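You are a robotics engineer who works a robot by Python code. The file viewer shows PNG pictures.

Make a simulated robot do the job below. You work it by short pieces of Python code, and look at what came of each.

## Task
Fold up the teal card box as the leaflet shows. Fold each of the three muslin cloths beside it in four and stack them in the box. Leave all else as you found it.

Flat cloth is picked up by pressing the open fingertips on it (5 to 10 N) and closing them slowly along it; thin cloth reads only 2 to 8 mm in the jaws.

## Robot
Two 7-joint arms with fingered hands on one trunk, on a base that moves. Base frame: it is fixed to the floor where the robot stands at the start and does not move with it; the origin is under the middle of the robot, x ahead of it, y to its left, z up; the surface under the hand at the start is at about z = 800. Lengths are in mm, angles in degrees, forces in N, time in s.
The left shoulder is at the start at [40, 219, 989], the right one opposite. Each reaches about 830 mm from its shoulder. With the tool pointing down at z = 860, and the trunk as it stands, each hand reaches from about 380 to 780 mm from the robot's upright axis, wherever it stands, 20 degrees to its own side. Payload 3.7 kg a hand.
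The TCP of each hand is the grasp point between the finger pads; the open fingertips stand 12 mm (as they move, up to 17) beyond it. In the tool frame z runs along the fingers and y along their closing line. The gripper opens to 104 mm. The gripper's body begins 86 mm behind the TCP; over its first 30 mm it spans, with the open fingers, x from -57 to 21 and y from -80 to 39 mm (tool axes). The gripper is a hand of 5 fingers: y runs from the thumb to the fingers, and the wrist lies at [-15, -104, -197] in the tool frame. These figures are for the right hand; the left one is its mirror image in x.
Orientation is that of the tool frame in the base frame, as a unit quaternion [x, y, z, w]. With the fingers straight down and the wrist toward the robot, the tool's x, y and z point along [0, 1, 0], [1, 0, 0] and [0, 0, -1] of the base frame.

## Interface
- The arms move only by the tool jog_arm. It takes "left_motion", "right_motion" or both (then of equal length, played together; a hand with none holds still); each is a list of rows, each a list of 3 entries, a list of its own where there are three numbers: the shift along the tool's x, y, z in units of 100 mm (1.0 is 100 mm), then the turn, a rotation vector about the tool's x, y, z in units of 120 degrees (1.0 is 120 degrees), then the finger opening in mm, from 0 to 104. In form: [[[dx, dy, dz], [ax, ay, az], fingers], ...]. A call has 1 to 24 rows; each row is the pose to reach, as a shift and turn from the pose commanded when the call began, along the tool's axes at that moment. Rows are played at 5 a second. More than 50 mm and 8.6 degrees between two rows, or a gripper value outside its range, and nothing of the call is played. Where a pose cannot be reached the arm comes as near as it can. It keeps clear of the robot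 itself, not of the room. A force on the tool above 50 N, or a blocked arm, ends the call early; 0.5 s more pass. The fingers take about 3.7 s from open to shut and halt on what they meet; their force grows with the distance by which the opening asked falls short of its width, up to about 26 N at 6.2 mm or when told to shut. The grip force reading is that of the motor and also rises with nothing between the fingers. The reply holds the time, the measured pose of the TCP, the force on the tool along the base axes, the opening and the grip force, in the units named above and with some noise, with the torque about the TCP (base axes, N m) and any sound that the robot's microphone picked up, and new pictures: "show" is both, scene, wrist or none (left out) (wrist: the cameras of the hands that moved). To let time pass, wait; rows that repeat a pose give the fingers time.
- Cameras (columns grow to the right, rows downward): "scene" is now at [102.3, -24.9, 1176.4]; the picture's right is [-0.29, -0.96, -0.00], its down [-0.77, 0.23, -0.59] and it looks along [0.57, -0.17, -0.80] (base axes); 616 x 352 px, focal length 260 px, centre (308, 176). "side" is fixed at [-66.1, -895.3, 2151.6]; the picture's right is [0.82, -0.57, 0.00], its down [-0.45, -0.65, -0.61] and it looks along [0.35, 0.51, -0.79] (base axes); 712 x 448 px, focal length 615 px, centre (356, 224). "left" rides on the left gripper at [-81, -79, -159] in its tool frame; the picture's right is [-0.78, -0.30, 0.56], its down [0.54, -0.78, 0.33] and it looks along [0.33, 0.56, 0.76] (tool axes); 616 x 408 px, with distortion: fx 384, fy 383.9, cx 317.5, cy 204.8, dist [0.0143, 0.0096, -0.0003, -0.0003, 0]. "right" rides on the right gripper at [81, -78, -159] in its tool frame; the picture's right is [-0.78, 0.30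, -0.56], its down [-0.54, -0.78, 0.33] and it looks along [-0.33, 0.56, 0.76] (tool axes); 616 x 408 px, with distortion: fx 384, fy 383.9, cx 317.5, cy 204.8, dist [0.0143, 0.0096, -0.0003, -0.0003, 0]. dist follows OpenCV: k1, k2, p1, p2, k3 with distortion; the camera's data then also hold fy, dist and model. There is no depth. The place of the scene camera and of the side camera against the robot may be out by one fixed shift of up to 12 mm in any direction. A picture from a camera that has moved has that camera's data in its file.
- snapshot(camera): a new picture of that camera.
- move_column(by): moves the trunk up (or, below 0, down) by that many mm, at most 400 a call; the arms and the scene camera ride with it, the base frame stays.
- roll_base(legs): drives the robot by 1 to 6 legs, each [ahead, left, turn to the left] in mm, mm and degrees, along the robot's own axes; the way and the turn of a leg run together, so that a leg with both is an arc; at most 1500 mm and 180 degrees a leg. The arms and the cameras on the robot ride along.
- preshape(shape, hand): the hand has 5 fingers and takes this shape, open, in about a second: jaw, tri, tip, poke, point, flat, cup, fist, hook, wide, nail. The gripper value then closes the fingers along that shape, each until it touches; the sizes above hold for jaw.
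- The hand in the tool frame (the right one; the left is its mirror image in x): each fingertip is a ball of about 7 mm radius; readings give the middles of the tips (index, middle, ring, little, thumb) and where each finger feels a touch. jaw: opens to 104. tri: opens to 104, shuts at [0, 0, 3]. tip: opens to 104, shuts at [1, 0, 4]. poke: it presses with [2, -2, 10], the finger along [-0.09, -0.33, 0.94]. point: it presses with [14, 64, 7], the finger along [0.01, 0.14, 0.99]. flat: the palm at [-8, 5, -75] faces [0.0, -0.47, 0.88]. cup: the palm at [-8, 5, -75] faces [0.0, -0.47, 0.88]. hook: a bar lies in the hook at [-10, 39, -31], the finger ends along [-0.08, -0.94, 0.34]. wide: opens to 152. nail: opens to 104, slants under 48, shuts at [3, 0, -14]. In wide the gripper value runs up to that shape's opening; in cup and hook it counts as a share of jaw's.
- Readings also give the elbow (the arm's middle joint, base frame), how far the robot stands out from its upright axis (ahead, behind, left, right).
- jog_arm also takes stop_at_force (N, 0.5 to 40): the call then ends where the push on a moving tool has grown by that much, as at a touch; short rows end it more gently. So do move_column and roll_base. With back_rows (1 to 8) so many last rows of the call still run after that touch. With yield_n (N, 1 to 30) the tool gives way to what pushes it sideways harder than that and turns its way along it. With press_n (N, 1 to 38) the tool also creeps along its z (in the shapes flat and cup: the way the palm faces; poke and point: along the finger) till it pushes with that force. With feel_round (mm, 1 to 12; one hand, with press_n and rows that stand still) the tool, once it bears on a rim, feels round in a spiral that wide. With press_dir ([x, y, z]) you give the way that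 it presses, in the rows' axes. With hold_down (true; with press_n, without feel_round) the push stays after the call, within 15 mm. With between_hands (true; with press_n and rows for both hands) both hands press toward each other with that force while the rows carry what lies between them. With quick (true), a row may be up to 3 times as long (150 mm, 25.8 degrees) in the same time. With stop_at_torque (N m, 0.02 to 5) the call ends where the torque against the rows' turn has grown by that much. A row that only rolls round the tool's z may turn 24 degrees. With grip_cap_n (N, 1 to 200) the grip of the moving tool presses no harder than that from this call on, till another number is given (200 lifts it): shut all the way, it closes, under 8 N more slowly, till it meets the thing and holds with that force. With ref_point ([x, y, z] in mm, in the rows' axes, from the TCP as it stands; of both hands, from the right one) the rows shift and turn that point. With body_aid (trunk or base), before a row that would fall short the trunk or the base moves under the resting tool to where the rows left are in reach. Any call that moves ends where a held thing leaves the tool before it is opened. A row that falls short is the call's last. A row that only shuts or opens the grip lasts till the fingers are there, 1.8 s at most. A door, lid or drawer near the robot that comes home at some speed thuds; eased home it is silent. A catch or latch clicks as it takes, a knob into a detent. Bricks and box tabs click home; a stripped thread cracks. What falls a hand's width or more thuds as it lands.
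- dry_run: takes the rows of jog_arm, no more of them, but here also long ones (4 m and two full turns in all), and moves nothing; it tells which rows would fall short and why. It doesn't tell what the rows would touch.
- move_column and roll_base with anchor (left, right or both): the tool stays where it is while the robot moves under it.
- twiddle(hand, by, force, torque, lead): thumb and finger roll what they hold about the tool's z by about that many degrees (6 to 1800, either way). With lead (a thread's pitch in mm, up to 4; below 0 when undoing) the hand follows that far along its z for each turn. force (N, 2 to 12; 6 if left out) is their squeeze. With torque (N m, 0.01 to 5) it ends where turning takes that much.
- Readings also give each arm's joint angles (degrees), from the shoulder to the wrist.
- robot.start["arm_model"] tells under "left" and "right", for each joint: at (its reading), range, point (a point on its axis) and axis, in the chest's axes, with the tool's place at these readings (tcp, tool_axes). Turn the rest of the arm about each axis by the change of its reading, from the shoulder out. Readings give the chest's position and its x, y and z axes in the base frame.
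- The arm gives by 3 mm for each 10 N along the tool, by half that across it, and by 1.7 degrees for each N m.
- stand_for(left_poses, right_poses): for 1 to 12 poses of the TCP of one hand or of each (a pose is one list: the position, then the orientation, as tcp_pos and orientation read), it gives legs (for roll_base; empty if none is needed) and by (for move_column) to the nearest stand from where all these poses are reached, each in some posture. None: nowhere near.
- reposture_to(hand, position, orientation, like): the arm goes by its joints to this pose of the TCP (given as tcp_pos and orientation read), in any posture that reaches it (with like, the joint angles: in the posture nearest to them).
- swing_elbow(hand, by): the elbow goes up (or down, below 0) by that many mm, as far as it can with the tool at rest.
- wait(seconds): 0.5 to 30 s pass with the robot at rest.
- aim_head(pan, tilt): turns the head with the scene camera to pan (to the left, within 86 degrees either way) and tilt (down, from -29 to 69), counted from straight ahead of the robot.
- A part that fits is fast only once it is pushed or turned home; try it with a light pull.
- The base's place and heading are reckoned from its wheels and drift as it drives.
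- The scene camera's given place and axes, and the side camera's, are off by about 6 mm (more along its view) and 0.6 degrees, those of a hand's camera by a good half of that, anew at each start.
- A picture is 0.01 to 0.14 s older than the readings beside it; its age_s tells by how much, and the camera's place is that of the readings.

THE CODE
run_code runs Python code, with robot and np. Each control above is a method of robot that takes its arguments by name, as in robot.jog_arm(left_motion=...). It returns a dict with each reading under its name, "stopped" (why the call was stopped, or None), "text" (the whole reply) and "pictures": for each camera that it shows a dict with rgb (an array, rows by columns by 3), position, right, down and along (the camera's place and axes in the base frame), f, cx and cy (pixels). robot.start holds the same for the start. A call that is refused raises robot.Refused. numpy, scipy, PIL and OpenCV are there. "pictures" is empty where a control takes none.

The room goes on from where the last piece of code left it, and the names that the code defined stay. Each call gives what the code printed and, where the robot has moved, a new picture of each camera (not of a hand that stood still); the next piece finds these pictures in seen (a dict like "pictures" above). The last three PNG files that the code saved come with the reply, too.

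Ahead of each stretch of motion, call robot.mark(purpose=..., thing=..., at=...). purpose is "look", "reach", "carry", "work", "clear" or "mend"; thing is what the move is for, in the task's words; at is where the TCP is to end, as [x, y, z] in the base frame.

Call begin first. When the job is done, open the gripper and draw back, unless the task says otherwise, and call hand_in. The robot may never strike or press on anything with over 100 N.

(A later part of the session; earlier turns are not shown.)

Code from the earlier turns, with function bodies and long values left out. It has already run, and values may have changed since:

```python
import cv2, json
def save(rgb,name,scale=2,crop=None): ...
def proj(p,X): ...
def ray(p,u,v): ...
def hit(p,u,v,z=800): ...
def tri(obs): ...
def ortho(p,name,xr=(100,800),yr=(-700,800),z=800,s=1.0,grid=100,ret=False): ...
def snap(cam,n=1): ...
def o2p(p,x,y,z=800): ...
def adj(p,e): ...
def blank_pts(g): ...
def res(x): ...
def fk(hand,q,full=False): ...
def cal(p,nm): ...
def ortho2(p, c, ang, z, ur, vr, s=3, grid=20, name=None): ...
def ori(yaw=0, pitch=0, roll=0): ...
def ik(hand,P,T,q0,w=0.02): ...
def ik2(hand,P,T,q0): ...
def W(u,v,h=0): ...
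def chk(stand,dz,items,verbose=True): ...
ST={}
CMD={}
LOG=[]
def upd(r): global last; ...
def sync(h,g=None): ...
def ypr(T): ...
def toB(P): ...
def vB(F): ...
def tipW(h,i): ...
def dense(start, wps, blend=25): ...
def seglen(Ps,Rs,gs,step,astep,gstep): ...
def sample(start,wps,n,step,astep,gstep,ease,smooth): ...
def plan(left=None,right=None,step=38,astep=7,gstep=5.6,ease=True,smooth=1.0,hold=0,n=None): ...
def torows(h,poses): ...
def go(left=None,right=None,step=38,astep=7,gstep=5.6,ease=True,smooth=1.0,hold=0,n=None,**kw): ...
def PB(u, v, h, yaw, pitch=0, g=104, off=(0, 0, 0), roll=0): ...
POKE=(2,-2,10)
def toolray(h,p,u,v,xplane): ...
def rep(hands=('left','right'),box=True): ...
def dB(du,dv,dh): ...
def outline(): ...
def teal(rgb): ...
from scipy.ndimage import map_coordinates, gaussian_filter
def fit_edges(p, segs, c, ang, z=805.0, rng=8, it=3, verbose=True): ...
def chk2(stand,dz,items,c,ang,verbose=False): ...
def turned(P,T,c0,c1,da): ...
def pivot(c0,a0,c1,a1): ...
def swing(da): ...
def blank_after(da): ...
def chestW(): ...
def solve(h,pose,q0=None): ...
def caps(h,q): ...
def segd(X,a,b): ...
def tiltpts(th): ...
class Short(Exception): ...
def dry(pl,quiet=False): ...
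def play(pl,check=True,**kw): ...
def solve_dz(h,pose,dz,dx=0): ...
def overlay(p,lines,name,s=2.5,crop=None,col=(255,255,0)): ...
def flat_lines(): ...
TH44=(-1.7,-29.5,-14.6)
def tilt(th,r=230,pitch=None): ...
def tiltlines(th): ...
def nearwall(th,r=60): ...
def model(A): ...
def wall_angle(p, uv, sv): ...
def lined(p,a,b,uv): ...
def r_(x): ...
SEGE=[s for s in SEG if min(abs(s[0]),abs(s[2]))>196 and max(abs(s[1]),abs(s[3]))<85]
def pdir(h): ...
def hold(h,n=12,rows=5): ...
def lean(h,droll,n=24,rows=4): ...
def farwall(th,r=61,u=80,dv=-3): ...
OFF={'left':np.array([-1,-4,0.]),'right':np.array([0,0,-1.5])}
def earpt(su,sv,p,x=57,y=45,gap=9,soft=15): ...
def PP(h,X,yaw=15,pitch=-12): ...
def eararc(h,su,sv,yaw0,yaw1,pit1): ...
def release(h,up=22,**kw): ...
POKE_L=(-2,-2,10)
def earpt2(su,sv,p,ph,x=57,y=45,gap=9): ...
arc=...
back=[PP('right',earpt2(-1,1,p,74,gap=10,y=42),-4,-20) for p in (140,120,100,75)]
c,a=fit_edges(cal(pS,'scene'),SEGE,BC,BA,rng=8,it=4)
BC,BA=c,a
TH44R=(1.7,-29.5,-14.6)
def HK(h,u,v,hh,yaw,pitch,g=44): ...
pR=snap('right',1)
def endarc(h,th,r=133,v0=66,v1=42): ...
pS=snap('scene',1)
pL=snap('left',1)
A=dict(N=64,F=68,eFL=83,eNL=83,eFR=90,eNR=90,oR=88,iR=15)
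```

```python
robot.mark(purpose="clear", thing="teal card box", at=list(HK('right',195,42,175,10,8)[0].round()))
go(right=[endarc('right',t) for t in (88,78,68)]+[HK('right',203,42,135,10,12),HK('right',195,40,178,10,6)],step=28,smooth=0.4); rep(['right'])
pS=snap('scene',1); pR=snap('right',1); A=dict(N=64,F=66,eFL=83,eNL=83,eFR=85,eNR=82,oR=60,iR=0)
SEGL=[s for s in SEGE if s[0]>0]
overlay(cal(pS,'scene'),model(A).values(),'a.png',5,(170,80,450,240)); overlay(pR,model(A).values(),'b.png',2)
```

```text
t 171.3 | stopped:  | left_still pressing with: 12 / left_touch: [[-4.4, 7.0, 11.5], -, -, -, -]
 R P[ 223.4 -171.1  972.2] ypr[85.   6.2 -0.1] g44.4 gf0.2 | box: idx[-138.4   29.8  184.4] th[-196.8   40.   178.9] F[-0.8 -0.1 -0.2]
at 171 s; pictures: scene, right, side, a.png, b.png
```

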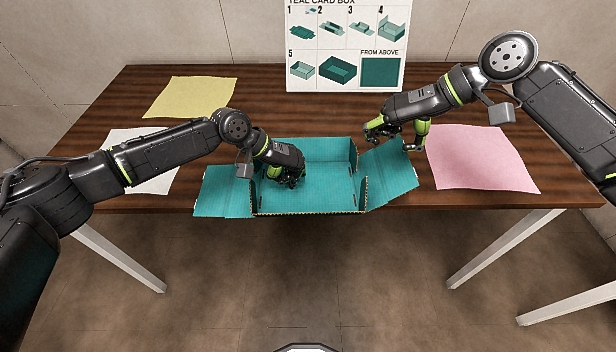

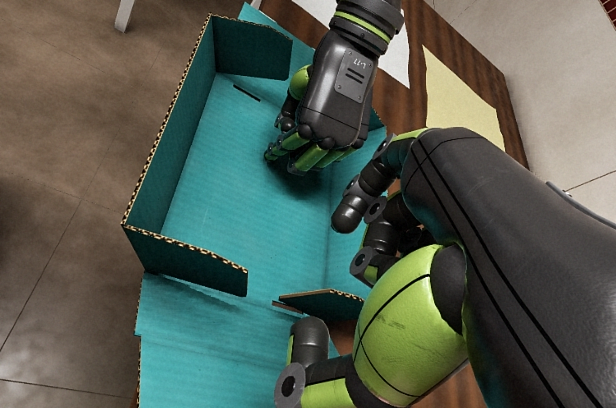

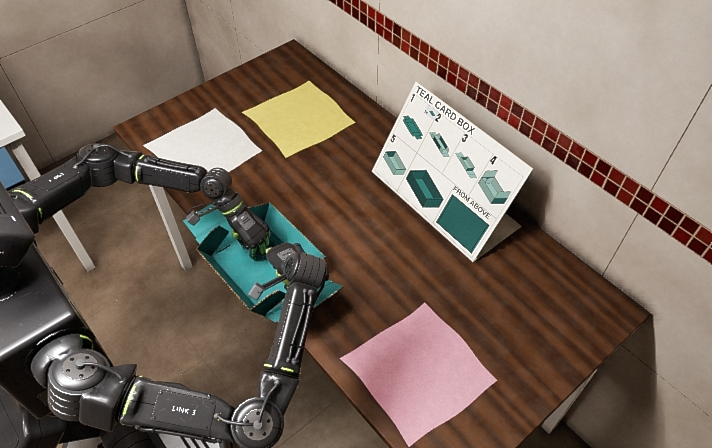

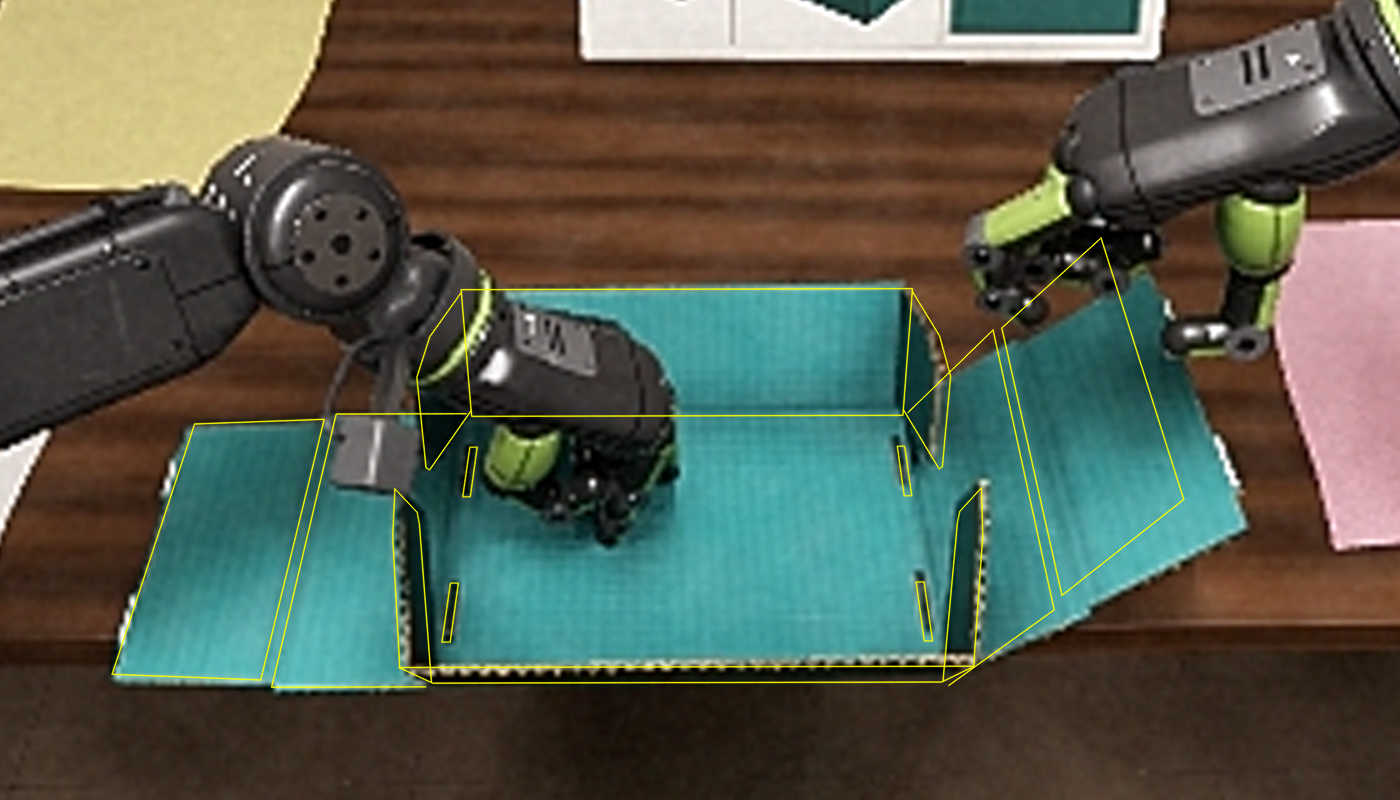

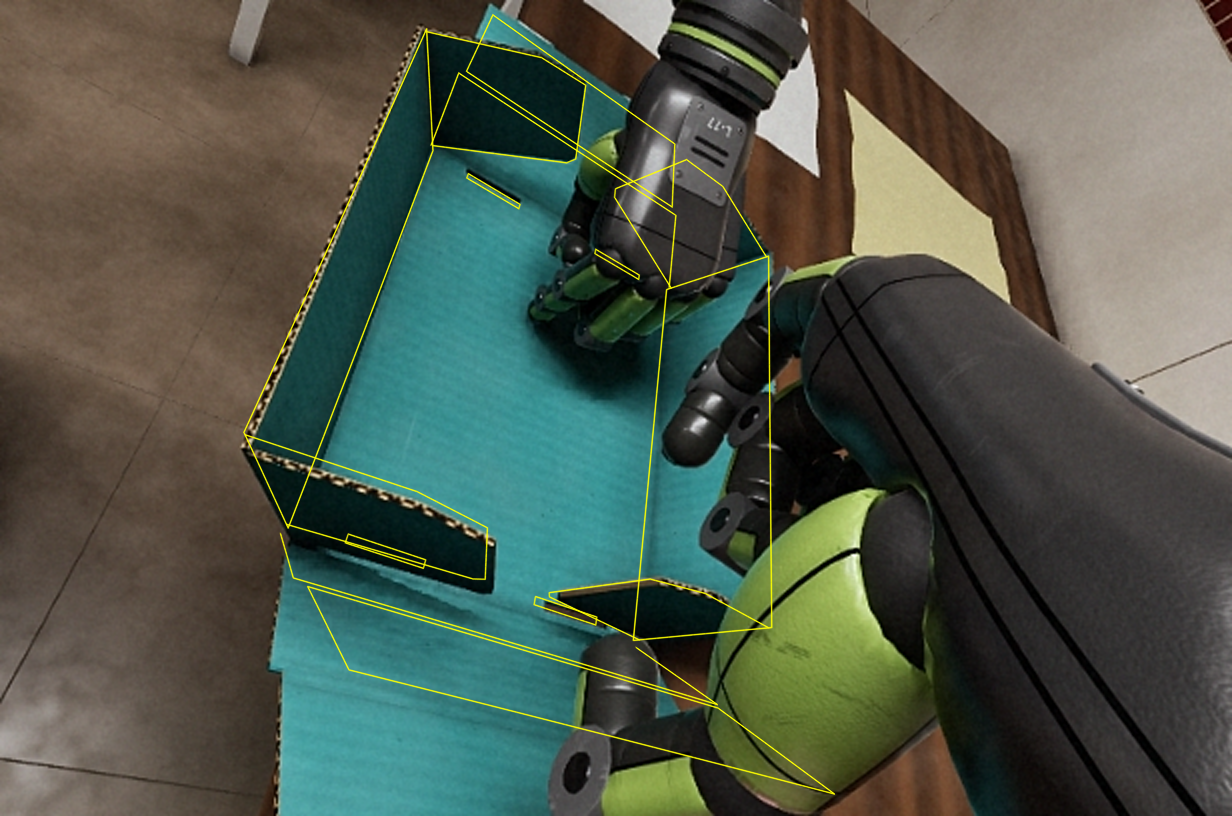

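```python
robot.mark(purpose="reach", thing="teal card box", at=list(W(-45,0,10).round()))
upd(robot.preshape(shape='poke',hand='right')); sync('right',104)
release('left',22)
go(left=[PB(42,0,70,-168,0,104,POKE_L),PB(65,5,120,-168,0,104,POKE_L),PB(180,40,125,-162,4,104,POKE_L),PB(245,70,75,-155,12,104,POKE_L)],
   right=[PB(-120,15,165,-10,2,104,POKE),PB(-55,0,115,-12,0,104,POKE),PB(-46,0,70,-12,0,104,POKE),PB(-45,0,9,-12,0,104,POKE)],step=32,smooth=0.5); rep()
upd(robot.preshape(shape='nail',hand='left')); sync('left',104)
go(right=[PB(-45,0,2,-12,0,104,POKE)],step=5); hold('right',14,5); rep()
pS=snap('scene',2)
ortho2(cal(pS,'scene'),BC,BA,805,(-160,330),(-120,140),3,name='a.png');
```

```text
t 177.1 | stopped:  | 
 L P[151.  235.4 888.9] ypr[-59.4  12.1  -0.1] g0.0 gf0.0 | box: idx[244.7  71.2  81.1] th[254.2  79.9 123.3] F[ 0. -0.  0.]
 R P[247.5 -45.9 824.6] ypr[83.1  0.2 -0.1] g0.0 gf0.1 | box: idx[-43.2   1.2  16.8] th[-45.1   4.   60.7] F[-0.3 -0.1  0.1]
t 180.5 | stopped:  | left_mean force: [0.24, 0.15, 0.03] / right_mean force: [0.05, -0.24, 11.28] / right_still pressing with: 14 / right_touch: [[5.1, 1.0, 10.6], -, -, -, -]
 L P[150.4 235.4 889.4] ypr[-59.4  12.1  -0.1] g104.0 gf0.1 | box: idx[194.1  43.9  94.7] th[297.3  95.9  70. ] F[-0.  -0.2  0.1]
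 R P[248.  -43.9 815.1] ypr[83.1  0.8 -0.2] g0.0 gf0.1 | box: idx[-43.8   0.3   7.8] th[-43.6   3.4  51.1] F[-0.6  0.4 15.9]
at 180 s; pictures: scene, right, left, side, a.png
```

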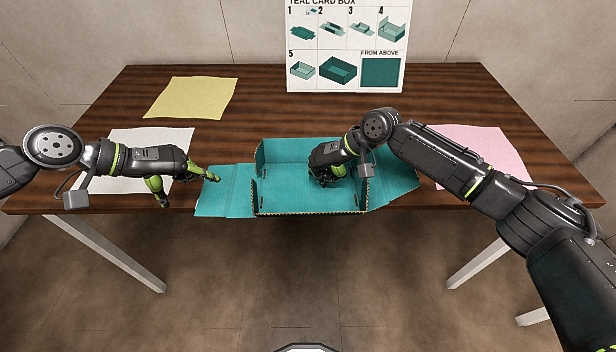

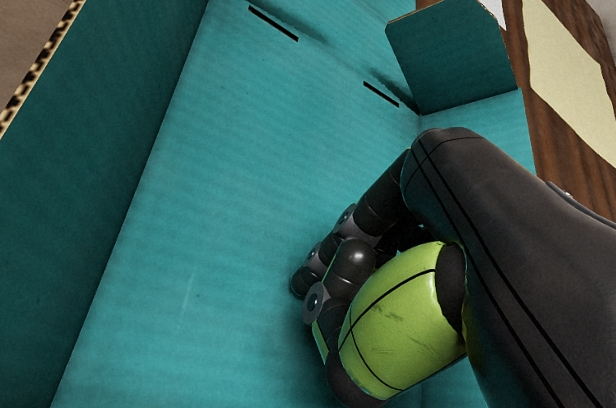

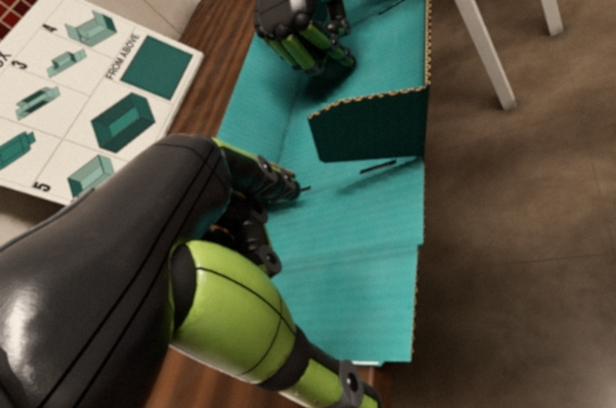

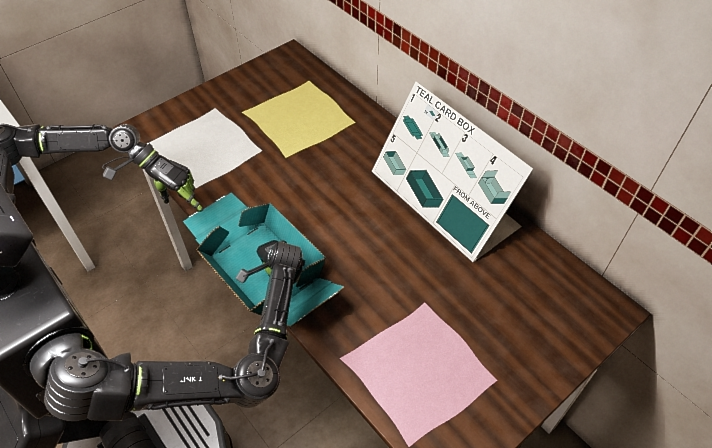

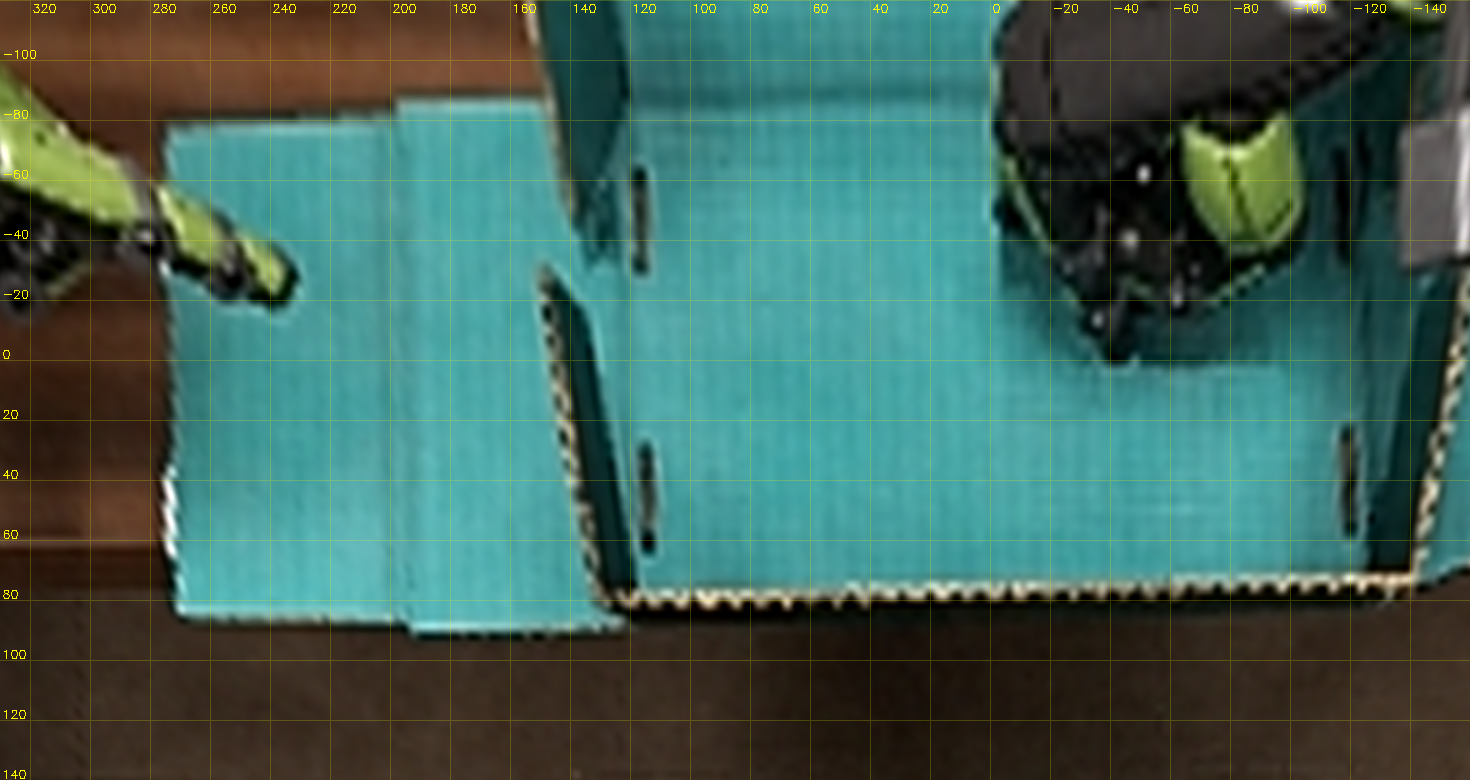

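```python
BC=BC+dB(-1.3,-2.7,0)[:2]; BA=BA+1.25
robot.mark(purpose="reach", thing="teal card box", at=list(HK('left',282,92,-13,40,28)[0].round()))
go(left=[HK('left',288,96,52,32,20,65),HK('left',284,96,22,38,26,44),HK('left',282,92,-13,40,28)],smooth=0.6); rep()
pL=snap('left',1); A=dict(N=64,F=66,eFL=83,eNL=83,eFR=85,eNR=82,oR=40,iR=0); overlay(pL,list(model(A).values())+[[tipW('left',4)],[W(330,57.5,-3),W(100,61.5,-3)]],'a.png',2)
```

```text
t 184.3 | stopped:  | right_still pressing with: 14 / right_touch: [[6.3, -1.9, 9.6], -, -, -, -]
 L P[146.7 243.7 793.6] ypr[-43.9  28.   -0.1] g43.2 gf0.1 | box: idx[241.2  58.8  14.6] th[282.   91.  -11.7] F[ 0.2 -0.   0.3]
 R P[248.7 -42.  814.5] ypr[83.1  0.9 -0.3] g0.0 gf0.1 | box: idx[-40.7   3.7   8.5] th[-40.4   6.3  50.5] F[ 2.6 -1.9 13.9]
at 184 s; pictures: scene, left, side, a.png
```

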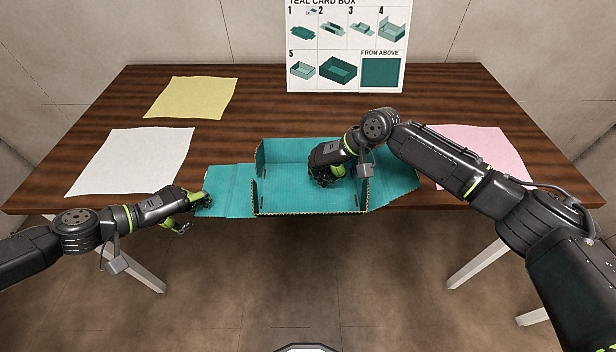

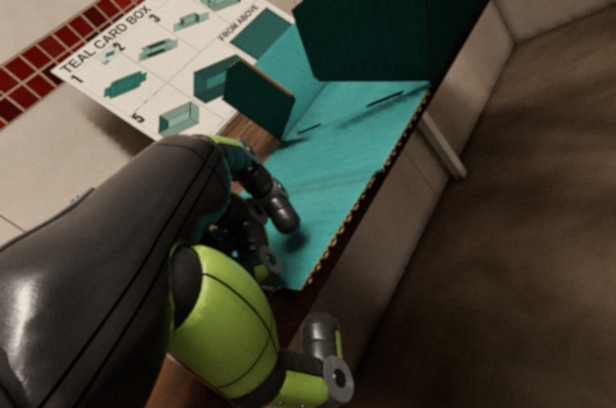

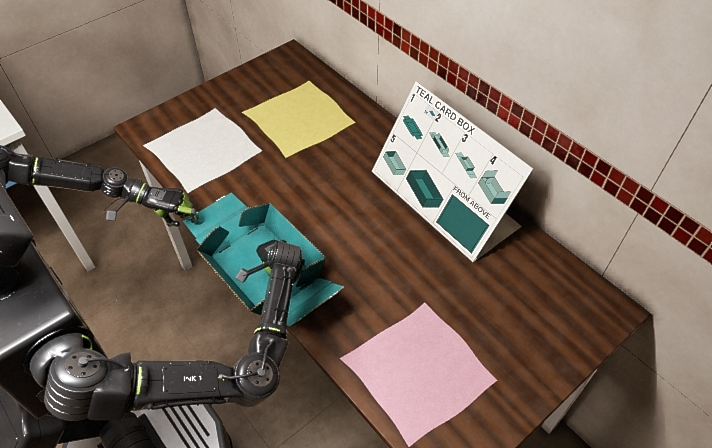

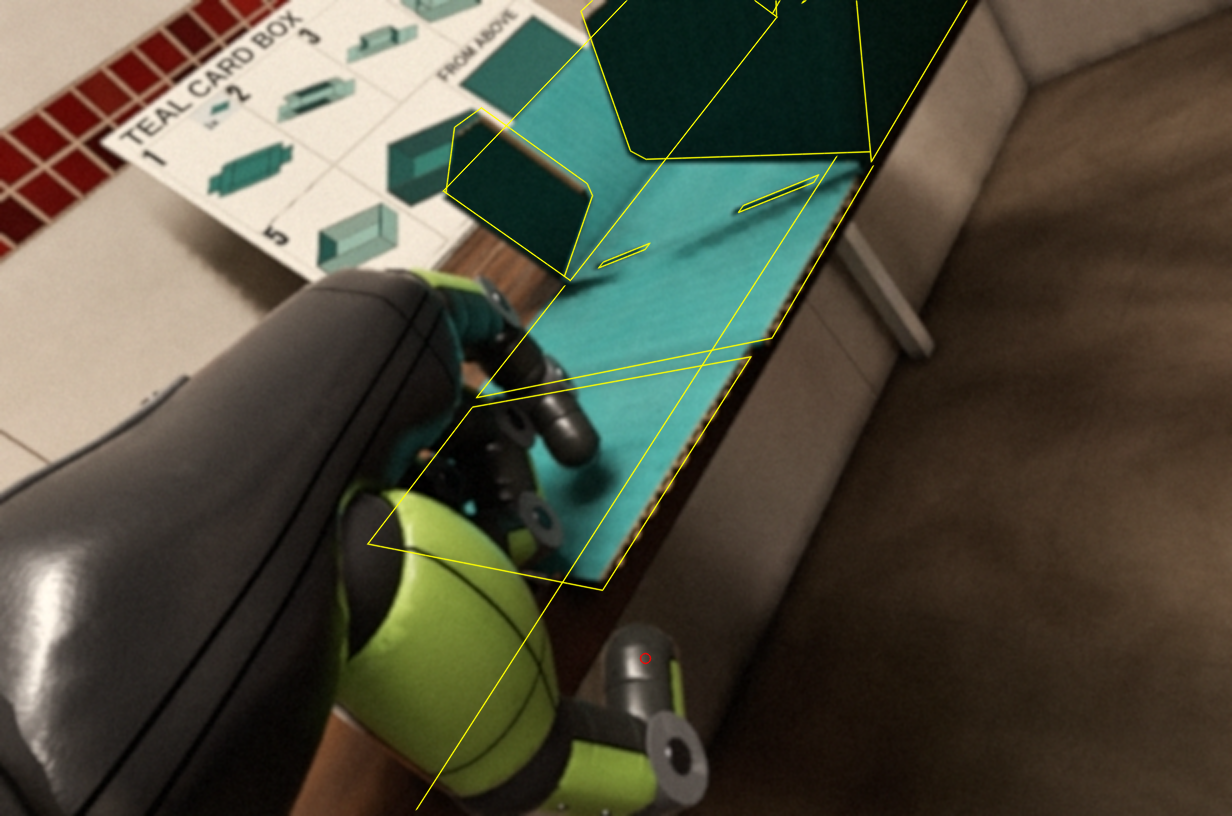

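```python
robot.mark(purpose="work", thing="teal card box", at=list(endarc('left',95)[0].round()))
go(left=[HK('left',268,78,-13,40,28),HK('left',257,67,-13,40,28)]+[endarc('left',t,v0=67) for t in range(3,28,6)],step=17,smooth=0.3); rep(['left'])
if 'left_touch' in last['text']:
    go(left=[endarc('left',t,v0=67) for t in range(31,97,5)],step=22,smooth=0); rep()
pS=snap('scene',1); A=dict(N=64,F=66,eFL=90,eNL=90,eFR=85,eNR=82,oR=40,oL=88,iL=15)
overlay(cal(pS,'scene'),model(A).values(),'a.png',5,(170,80,450,240))
```

```text
t 186.2 | stopped:  | left_touch: [-, -, -, -, [-3.8, -25.1, -18.9]] / right_still pressing with: 14 / right_touch: [[7.3, -10.0, 5.7], -, -, -, -]
 L P[178.8 208.4 855.3] ypr[-52.8  24.1   0.2] g43.7 gf0.1 | box: idx[199.5  32.6  74.9] th[246.4  59.   52.3] F[ 0.3 -0.2 -1.3]
t 189.2 | stopped:  | left_touch: [-, -, -, -, [-7.7, -23.7, -7.8]] / right_still pressing with: 14 / right_touch: [[4.6, 1.4, 9.7], -, -, -, -]
 L P[199.2  77.7 929.7] ypr[-73.9  14.1   0.3] g43.5 gf0.0 | box: idx[ 61.6  33.8 145.3] th[117.5  43.4 132.1] F[ 1.4 -0.6 -0.1]
 R P[248.4 -45.5 815.4] ypr[83.1  0.7 -0.2] g0.0 gf0.0 | box: idx[-42.7   3.7   8.7] th[-43.7   6.8  51.4] F[-3.9  1.8 15.9]
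at 189 s; pictures: scene, right, left, side, a.png
```

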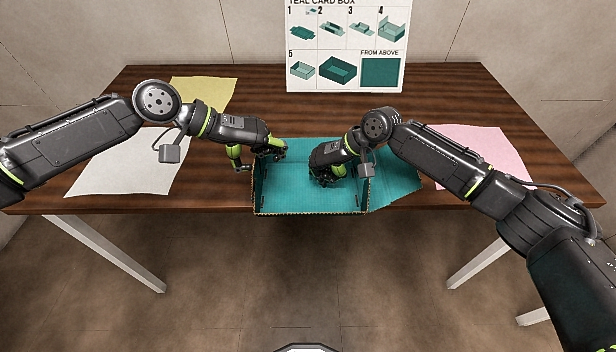

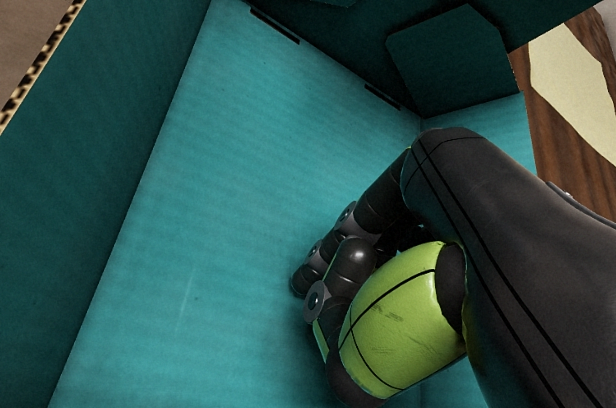

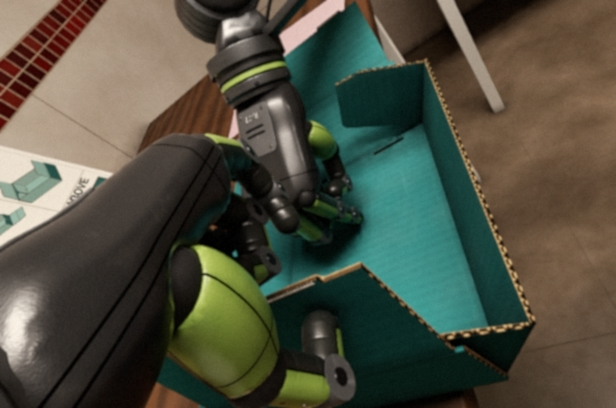

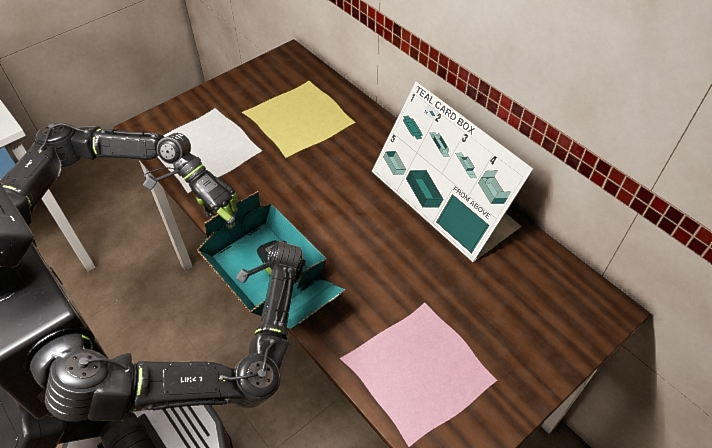

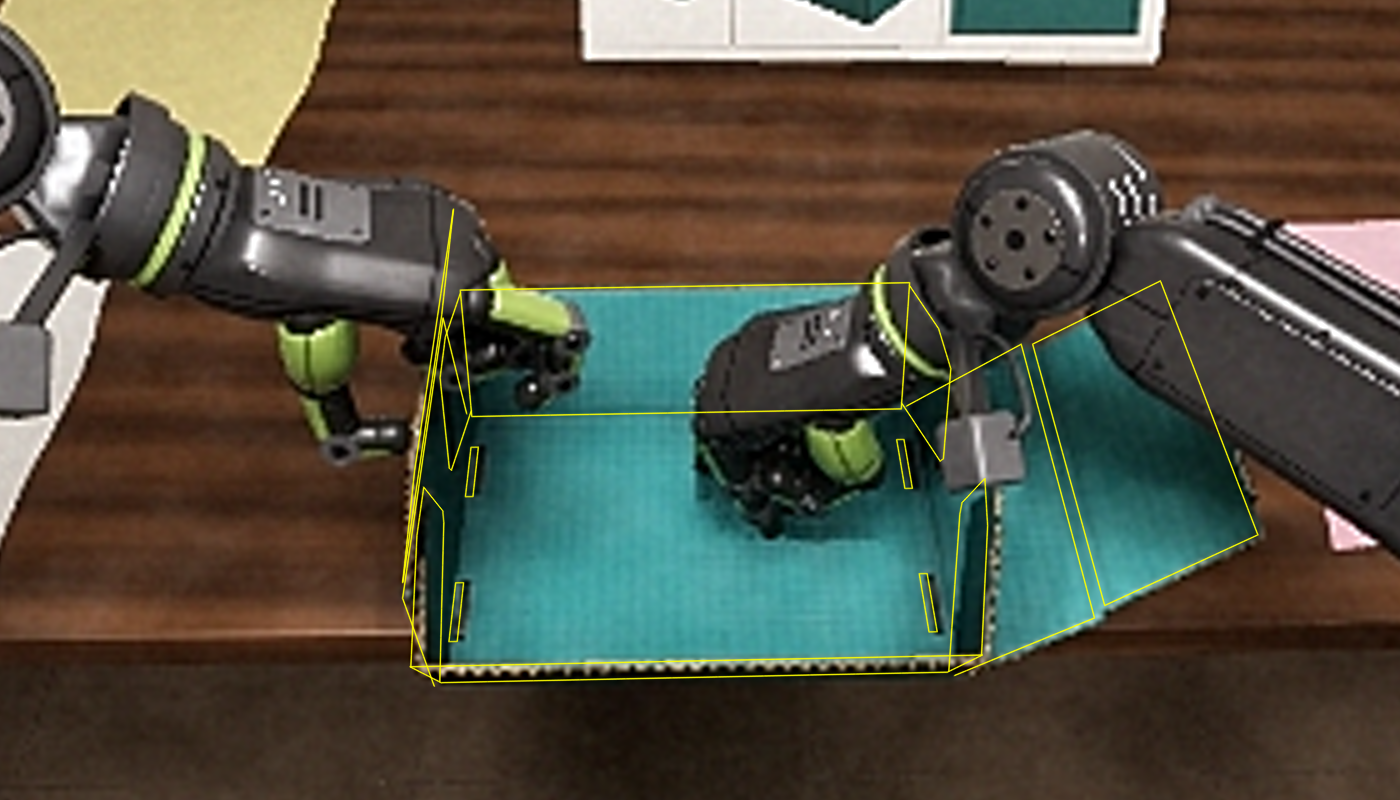

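```python
FJ=(0,59,3.5)
def JW(h,u,hh,pitch=0,g=104,v=8,yaw=4):
    # jaw pose by the fingertips' middle (u outward, h up)
    su=1 if h=='left' else -1; off=(0,7+g/2,3.5); o=OFF[h]
    return PB(su*u+o[0],v+o[1],hh+o[2],(-180+yaw) if h=='left' else -yaw,pitch,g,off)
OFF['left']=np.array([-1,-3,0.])
robot.mark(purpose="reach", thing="teal card box", at=list(JW('left',245,82,12)[0].round()))
go(left=[endarc('left',t,v0=67) for t in (86,74,60)]+[HK('left',235,35,108,8,14),HK('left',292,22,112,6,12),HK('left',335,14,104,5,12)],step=32,smooth=0.5); rep(['left'])
upd(robot.preshape(shape='jaw',hand='left')); sync('left',104); rep(['left']); print(ST['left']['tips'])
pS=snap('scene',1); pL=snap('left',1); A=dict(N=64,F=66,eFL=85,eNL=85,eFR=85,eNR=82,oR=40,oL=42,iL=0)
overlay(cal(pS,'scene'),model(A).values(),'a.png',5,(170,80,450,240)); overlay(pL,model(A).values(),'b.png',2)
```

```text
t 192.4 | stopped:  | right_still pressing with: 14 / right_touch: [[5.2, 5.8, 12.2], -, -, -, -]
 L P[201.3 295.3 901.2] ypr[-79.1  12.2   0.2] g43.7 gf0.0 | box: idx[276.9   9.5 116. ] th[335.1  12.5 104.3] F[ 0.2 -0.1  0.2]
t 193.3 | stopped:  | right_still pressing with: 14 / right_touch: [[6.7, -6.5, 7.2], -, -, -, -]
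 L P[201.3 294.9 901.2] ypr[-79.1  12.2   0.2] g93.3 gf0.0 | box: idx[245.   10.6 105.6] th[357.   14.6  82. ] F[ 0.2 -0.3  0. ]
[[ -5.8  57.5   2.8]
 [ 10.6  54.3   3.8]
 [ 27.8  50.8   2.4]
 [ 43.7  47.9 -14.2]
 [ -0.9 -56.9   2.2]]
at 193 s; pictures: scene, left, side, a.png, b.png
```

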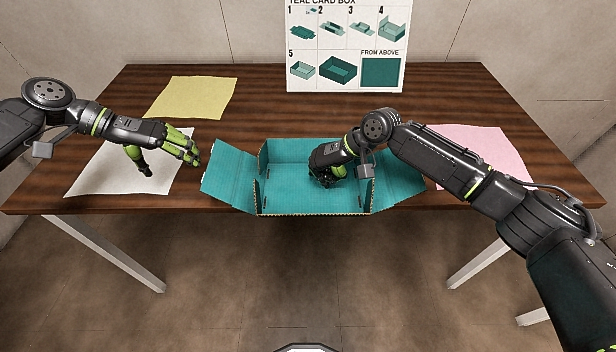

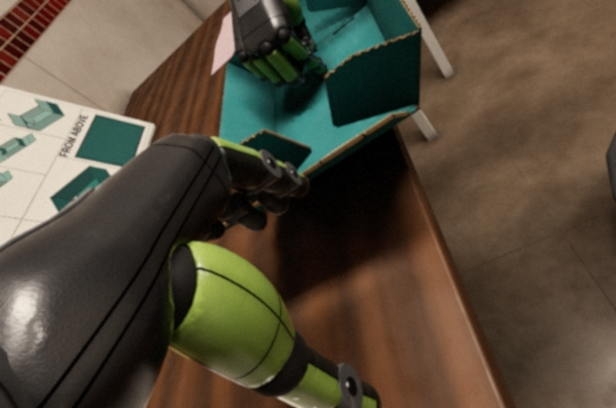

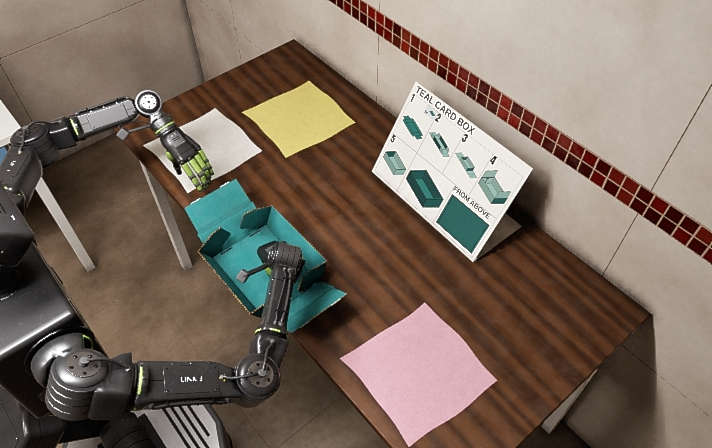

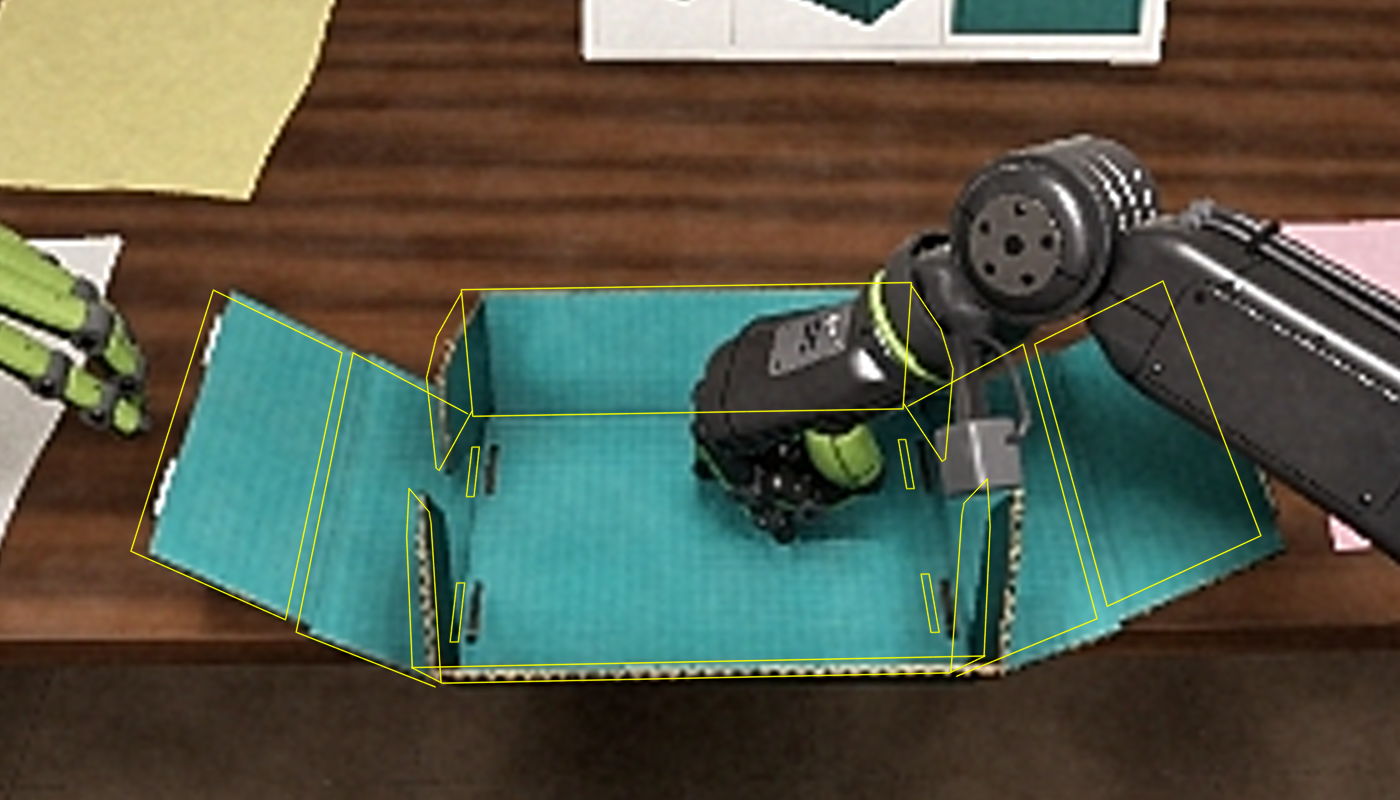

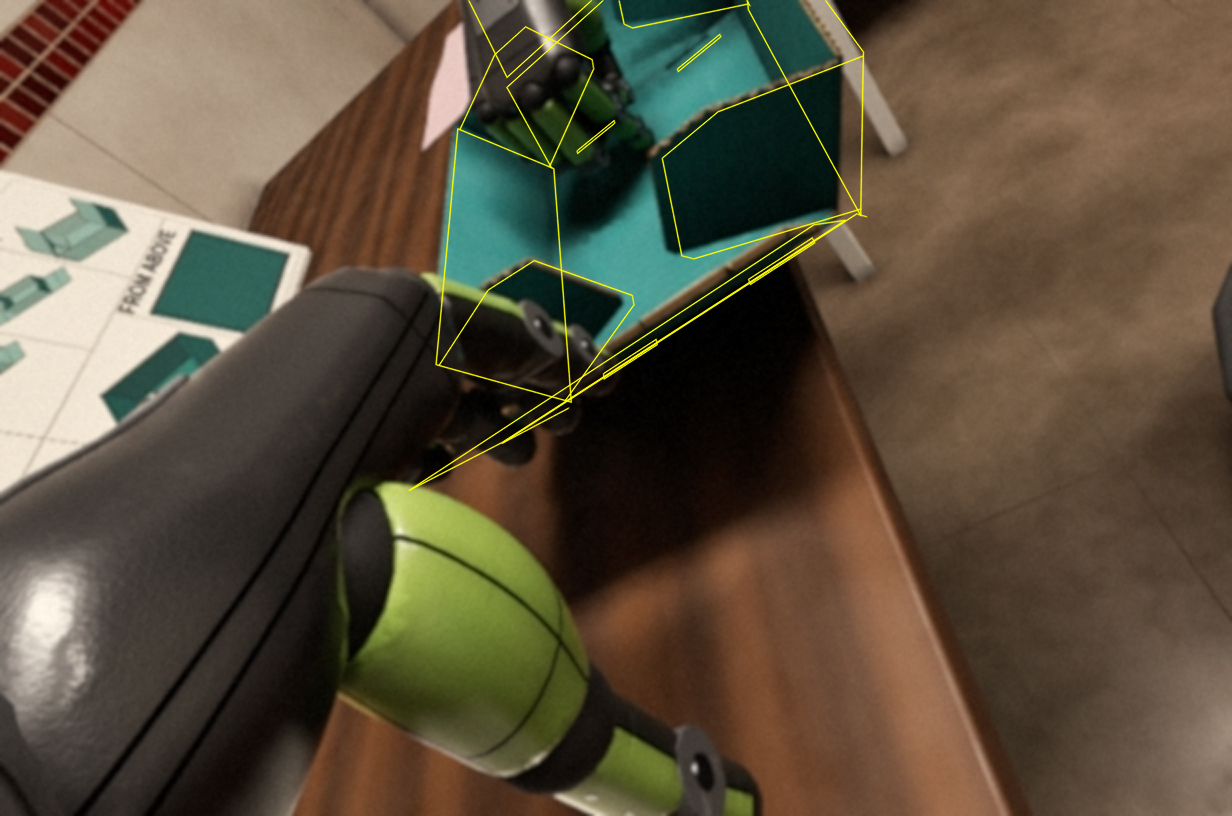

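```python
rep(['right']); print(ST['right']['tips'][0])
for t in LOG[-9:]:
    print([l for l in t.split('\n') if l.startswith(('t:','right_tcp_pos','right_force','right_touch'))], [l[:40] for l in t.split('\n') if l.startswith('right_fingertips')])
def slotfit(p,pix,z=805.0):
    # pix: dict (su,sv)->pixel of slot centre
    X=np.array([hit(p,*uv,z)[:2] for uv in pix.values()]); U=np.array([[su*117,sv*45.5] for su,sv in pix])
    Xm,Um=X.mean(0),U.mean(0); H=(U-Um).T@(X-Xm); a=np.arctan2(H[0,1]-H[1,0],H[0,0]+H[1,1]); Rm=np.array([[np.cos(a),-np.sin(a)],[np.sin(a),np.cos(a)]])
    c=Xm-Rm@Um; print('slotfit',c,round(np.degrees(a),2),'res',np.abs(U@Rm.T+c-X).max().round(1)); return c,np.degrees(a)
z5=lambda x,y:(170+x/5,80+y/5)
c,a=slotfit(cal(pS,'scene'),{(1,-1):z5(492,469),(1,1):z5(475,612),(-1,1):z5(948,602),(-1,-1):z5(926,464)})
```

```text
t 193.3 | stopped:  | right_still pressing with: 14 / right_touch: [[6.7, -6.5, 7.2], -, -, -, -]
 R P[248.1 -44.5 812.7] ypr[83.1  0.6 -0.1] g0.0 gf0.0 | box: idx[-48.1   6.9   9.2] th[-42.6   6.9  48.8] F[ 0.5 -0.8  7.4]
[ 4.3 -8.9 -1.6]
['t: 177.1', 'right_tcp_pos: [247.5, -45.9, 824.6]', 'right_force: [0.1, -0.3, 0.1]'] ['right_fingertips: [[3.3, -0.8, 2.8], [-8']
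['t: 178.0', 'right_tcp_pos: [247.5, -45.9, 824.7]', 'right_force: [0.3, -0.5, -0.1]'] ['right_fingertips: [[3.3, -0.8, 2.8], [-8']
['t: 179.0', 'right_tcp_pos: [247.3, -45.8, 817.7]', 'right_force: [0.1, -0.7, 0.1]'] ['right_fingertips: [[3.3, -0.8, 2.8], [-8']
['t: 180.5', 'right_tcp_pos: [248.0, -43.9, 815.1]', 'right_force: [-0.3, -0.6, 15.9]', 'right_touch: [[5.1, 1.0, 10.6], -, -, -, -]'] ['right_fingertips: [[2.5, -3.3, 2.2], [-8']
['t: 184.3', 'right_tcp_pos: [248.7, -42.0, 814.5]', 'right_force: [1.6, 2.8, 13.9]', 'right_touch: [[6.3, -1.9, 9.6], -, -, -, -]'] ['right_fingertips: [[3.2, -3.5, 0.9], [-8']
['t: 186.2', 'right_tcp_pos: [248.2, -42.8, 811.2]', 'right_force: [0.8, 1.5, 14.6]', 'right_touch: [[7.3, -10.0, 5.7], -, -, -, -]'] ['right_fingertips: [[4.4, -11.4, -2.2], [']
['t: 189.2', 'right_tcp_pos: [248.4, -45.5, 815.4]', 'right_force: [-1.4, -4.1, 15.9]', 'right_touch: [[4.6, 1.4, 9.7], -, -, -, -]'] ['right_fingertips: [[2.8, -1.9, 1.7], [-8']
['t: 192.4', 'right_tcp_pos: [249.2, -42.3, 816.8]', 'right_force: [1.5, 2.2, 11.5]', 'right_touch: [[5.2, 5.8, 12.2], -, -, -, -]'] ['right_fingertips: [[2.0, 3.6, 4.4], [-8.']
['t: 193.3', 'right_tcp_pos: [248.1, -44.5, 812.7]', 'right_force: [0.7, 0.6, 7.4]', 'right_touch: [[6.7, -6.5, 7.2], -, -, -, -]'] ['right_fingertips: [[4.3, -8.9, -1.6], [-']
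slotfit [245.3 -14. ] 96.11 res 1.1
at 193 s; pictures: none, as the robot has not moved
```

```python
def hold(h,n=12,rows=5):
    r=upd(robot.jog_arm(**{h+'_motion':[[[0,0,0],[0,0,0],float(CMD[h][2])]]*rows},press_n=n,hold_down=True)); sync(h); return r
robot.mark(purpose="work", thing="teal card box", at=list(ST['right']['P'].round()))
sync('right',104); hold('right',11,6); rep(['right']); print(ST['right']['tips'][0])
def autoslots(p,which,c,a,z=805.0,rng=10):
    # darkest slot-shaped patch near each expected slot
    g=np.asarray(p['rgb']).astype(float)[...,1]; out={}; ca,sa=np.cos(np.radians(a)),np.sin(np.radians(a))
    f=lambda U,V:map_coordinates(g,(proj(p,np.stack([c[0]+ca*U-sa*V,c[1]+sa*U+ca*V,np.full_like(U,z)],-1))-0.5).transpose(2,0,1)[::-1],order=1)
    for su,sv in which:
        du=np.arange(-rng-6,rng+6.01,.5); dv=np.arange(-rng-24,rng+24.01,.5); U,V=np.meshgrid(su*117+du,sv*45.5+dv); im=f(U,V).astype(np.float32)
        k=np.zeros((97,25),np.float32); k[13:84,9:16]=1; k=k/k.sum(); o=np.zeros_like(k); o[:,:]=1; o[10:87,6:19]=0; k-=o/o.sum()
        sc=cv2.matchTemplate(im,k,cv2.TM_CCORR); j,i=np.unravel_index(sc.argmin(),sc.shape); u,v=su*117+du[i+12],sv*45.5+dv[j+48]
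        out[(su,sv)]=proj(p,np.array([c[0]+ca*u-sa*v,c[1]+sa*u+ca*v,z]))
    return out
pS=snap('scene',1); q=cal(pS,'scene'); c,a=slotfit(q,autoslots(q,[(1,1),(1,-1),(-1,1),(-1,-1)],c,a,rng=6)); BC,BA=c,a
overlay(q,model(A).values(),'a.png',5,(170,80,450,240))
```

```text
t 195.2 | stopped:  | left_mean force: [0.16, 0.2, 0.11] / right_mean force: [-2.5, -5.08, 13.79] / right_still pressing with: 11 / right_touch: [[6.0, -0.5, 9.5], -, -, -, -]
 R P[247.7 -47.3 814.1] ypr[83.1  0.4 -0.1] g0.0 gf0.0 | box: idx[-47.3   5.6   7.8] th[-46.    8.8  50. ] F[-5.8  3.  13.9]
[ 3.1 -5.   1.3]
slotfit [244.6 -11.1] 95.8 res 0.5
at 195 s; pictures: scene, side, a.png
```

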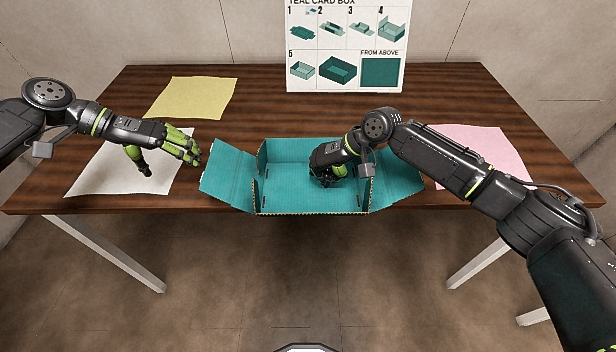

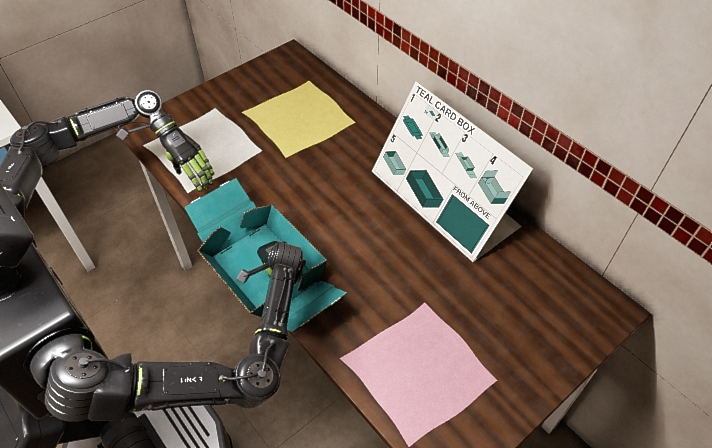

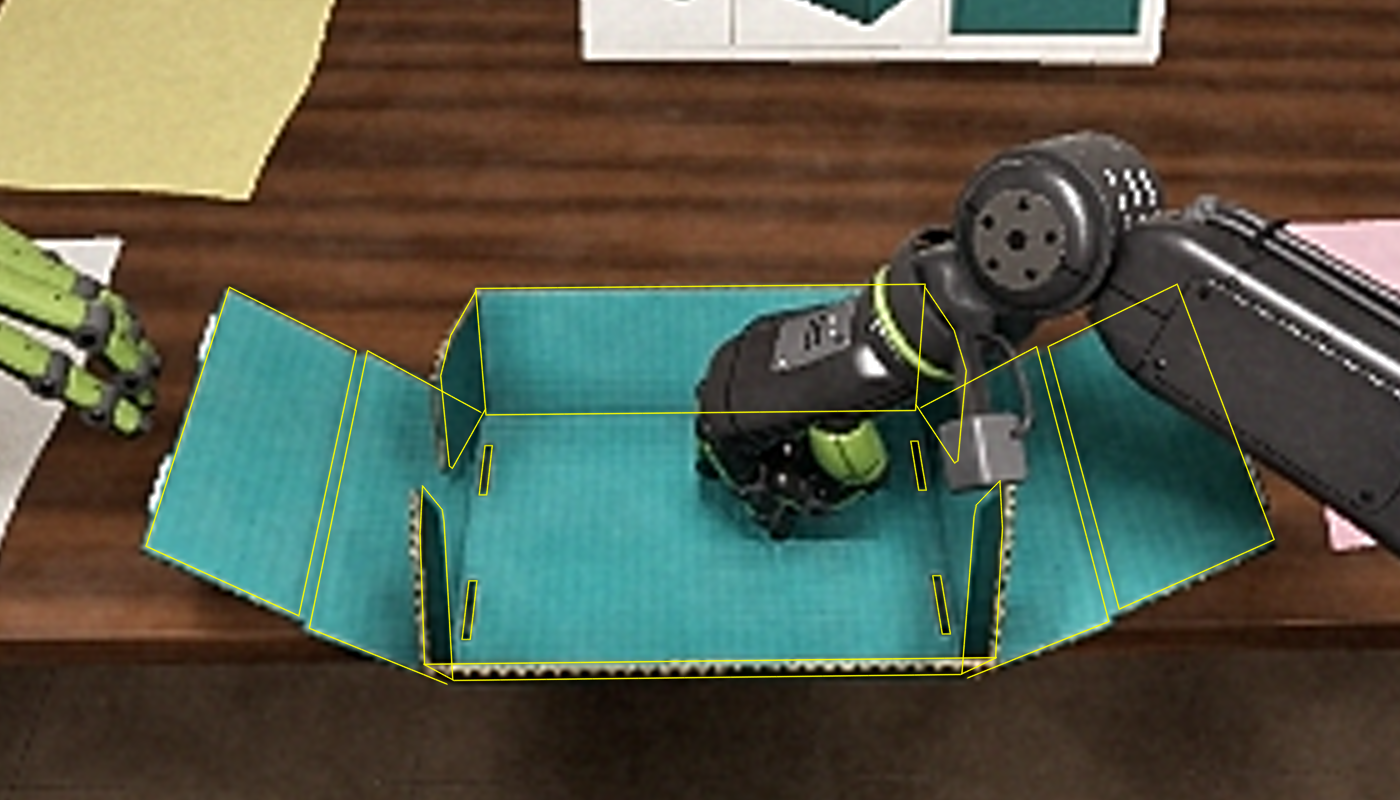

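```python
def phA(h,th,r=131):
    t=np.radians(th); return JW(h,123.5+r*np.cos(t)+9*np.sin(t),-1.5+r*np.sin(t)-9*np.cos(t),15-5*(th-40)/50)
def phB(h,ps,rho=54,H=(121,75),g=104,pitch=None):
    t=np.radians(ps); return JW(h,H[0]-rho*np.sin(t)+9.5*np.cos(t),H[1]+rho*np.cos(t)+9.5*np.sin(t),max(0,10-ps/9) if pitch is None else pitch,g)
robot.mark(purpose="work", thing="teal card box", at=list(phB('left',90)[0].round()))
go(left=[JW('left',252,82,15),JW('left',240,77,15)]+[phA('left',t) for t in range(42,91,6)]+[phB('left',p) for p in(10,20,30,40)],step=19,smooth=0.3); rep()
pR1=snap('right',1)
go(left=[phB('left',p,g=104-(p-40)*0.3) for p in range(50,91,10)],step=10,smooth=0); rep()
pS=snap('scene',1); pL=snap('left',1); A=dict(N=75,F=75,eFL=95,eNL=95,eFR=85,eNR=82,oR=40,oL=92,iL=88)
overlay(cal(pS,'scene'),model(A).values(),'a.png',5,(170,80,450,240)); save(pL['rgb'],'b.png',2); save(snap('side',2)['rgb'],'c.png',6,(170,160,360,340))
```

```text
t 198.2 | stopped:  | left_touch: [[-10.0, 64.2, 9.0], -, -, -, -] / right_still pressing with: 11 / right_touch: [[6.2, -1.7, 9.6], -, -, -, -]
 L P[220.8 139.6 925. ] ypr[-79.8   5.4   0.1] g96.2 gf0.1 | box: idx[ 94.5   9.8 122.6] th[212.   13.  113.7] F[1.3 0.4 1.1]
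 R P[249.1 -42.4 814.7] ypr[83.   0.7 -0.3] g0.0 gf0.0 | box: idx[-34.7   2.1   7.6] th[-33.5   4.7  50.5] F[ 1.1 -1.9  8.6]
!! left off by 4.3 [ 0.2 -2.2  3.7]
t 200.1 | stopped:  | left_touch: [[-10.3, 35.5, 13.5], [7.0, 40.4, 11.6], -, -, -] / right_still pressing with: 11 / right_touch: [[5.8, -5.0, 8.1], -, -, -, -]
 L P[224.4 102.6 896.7] ypr[-79.9   0.4   0.2] g80.1 gf0.1 | box: idx[81.6 12.1 86.3] th[142.8  12.1  86.8] F[ 1.2 -0.3  6.6]
 R P[247.5 -46.7 813. ] ypr[83.1  0.5 -0.1] g0.0 gf0.1 | box: idx[-43.    6.7   7.4] th[-40.    7.7  47.8] F[-2.7  1.9 13.3]
at 201 s; pictures: scene, left, side, a.png, b.png, c.png
```

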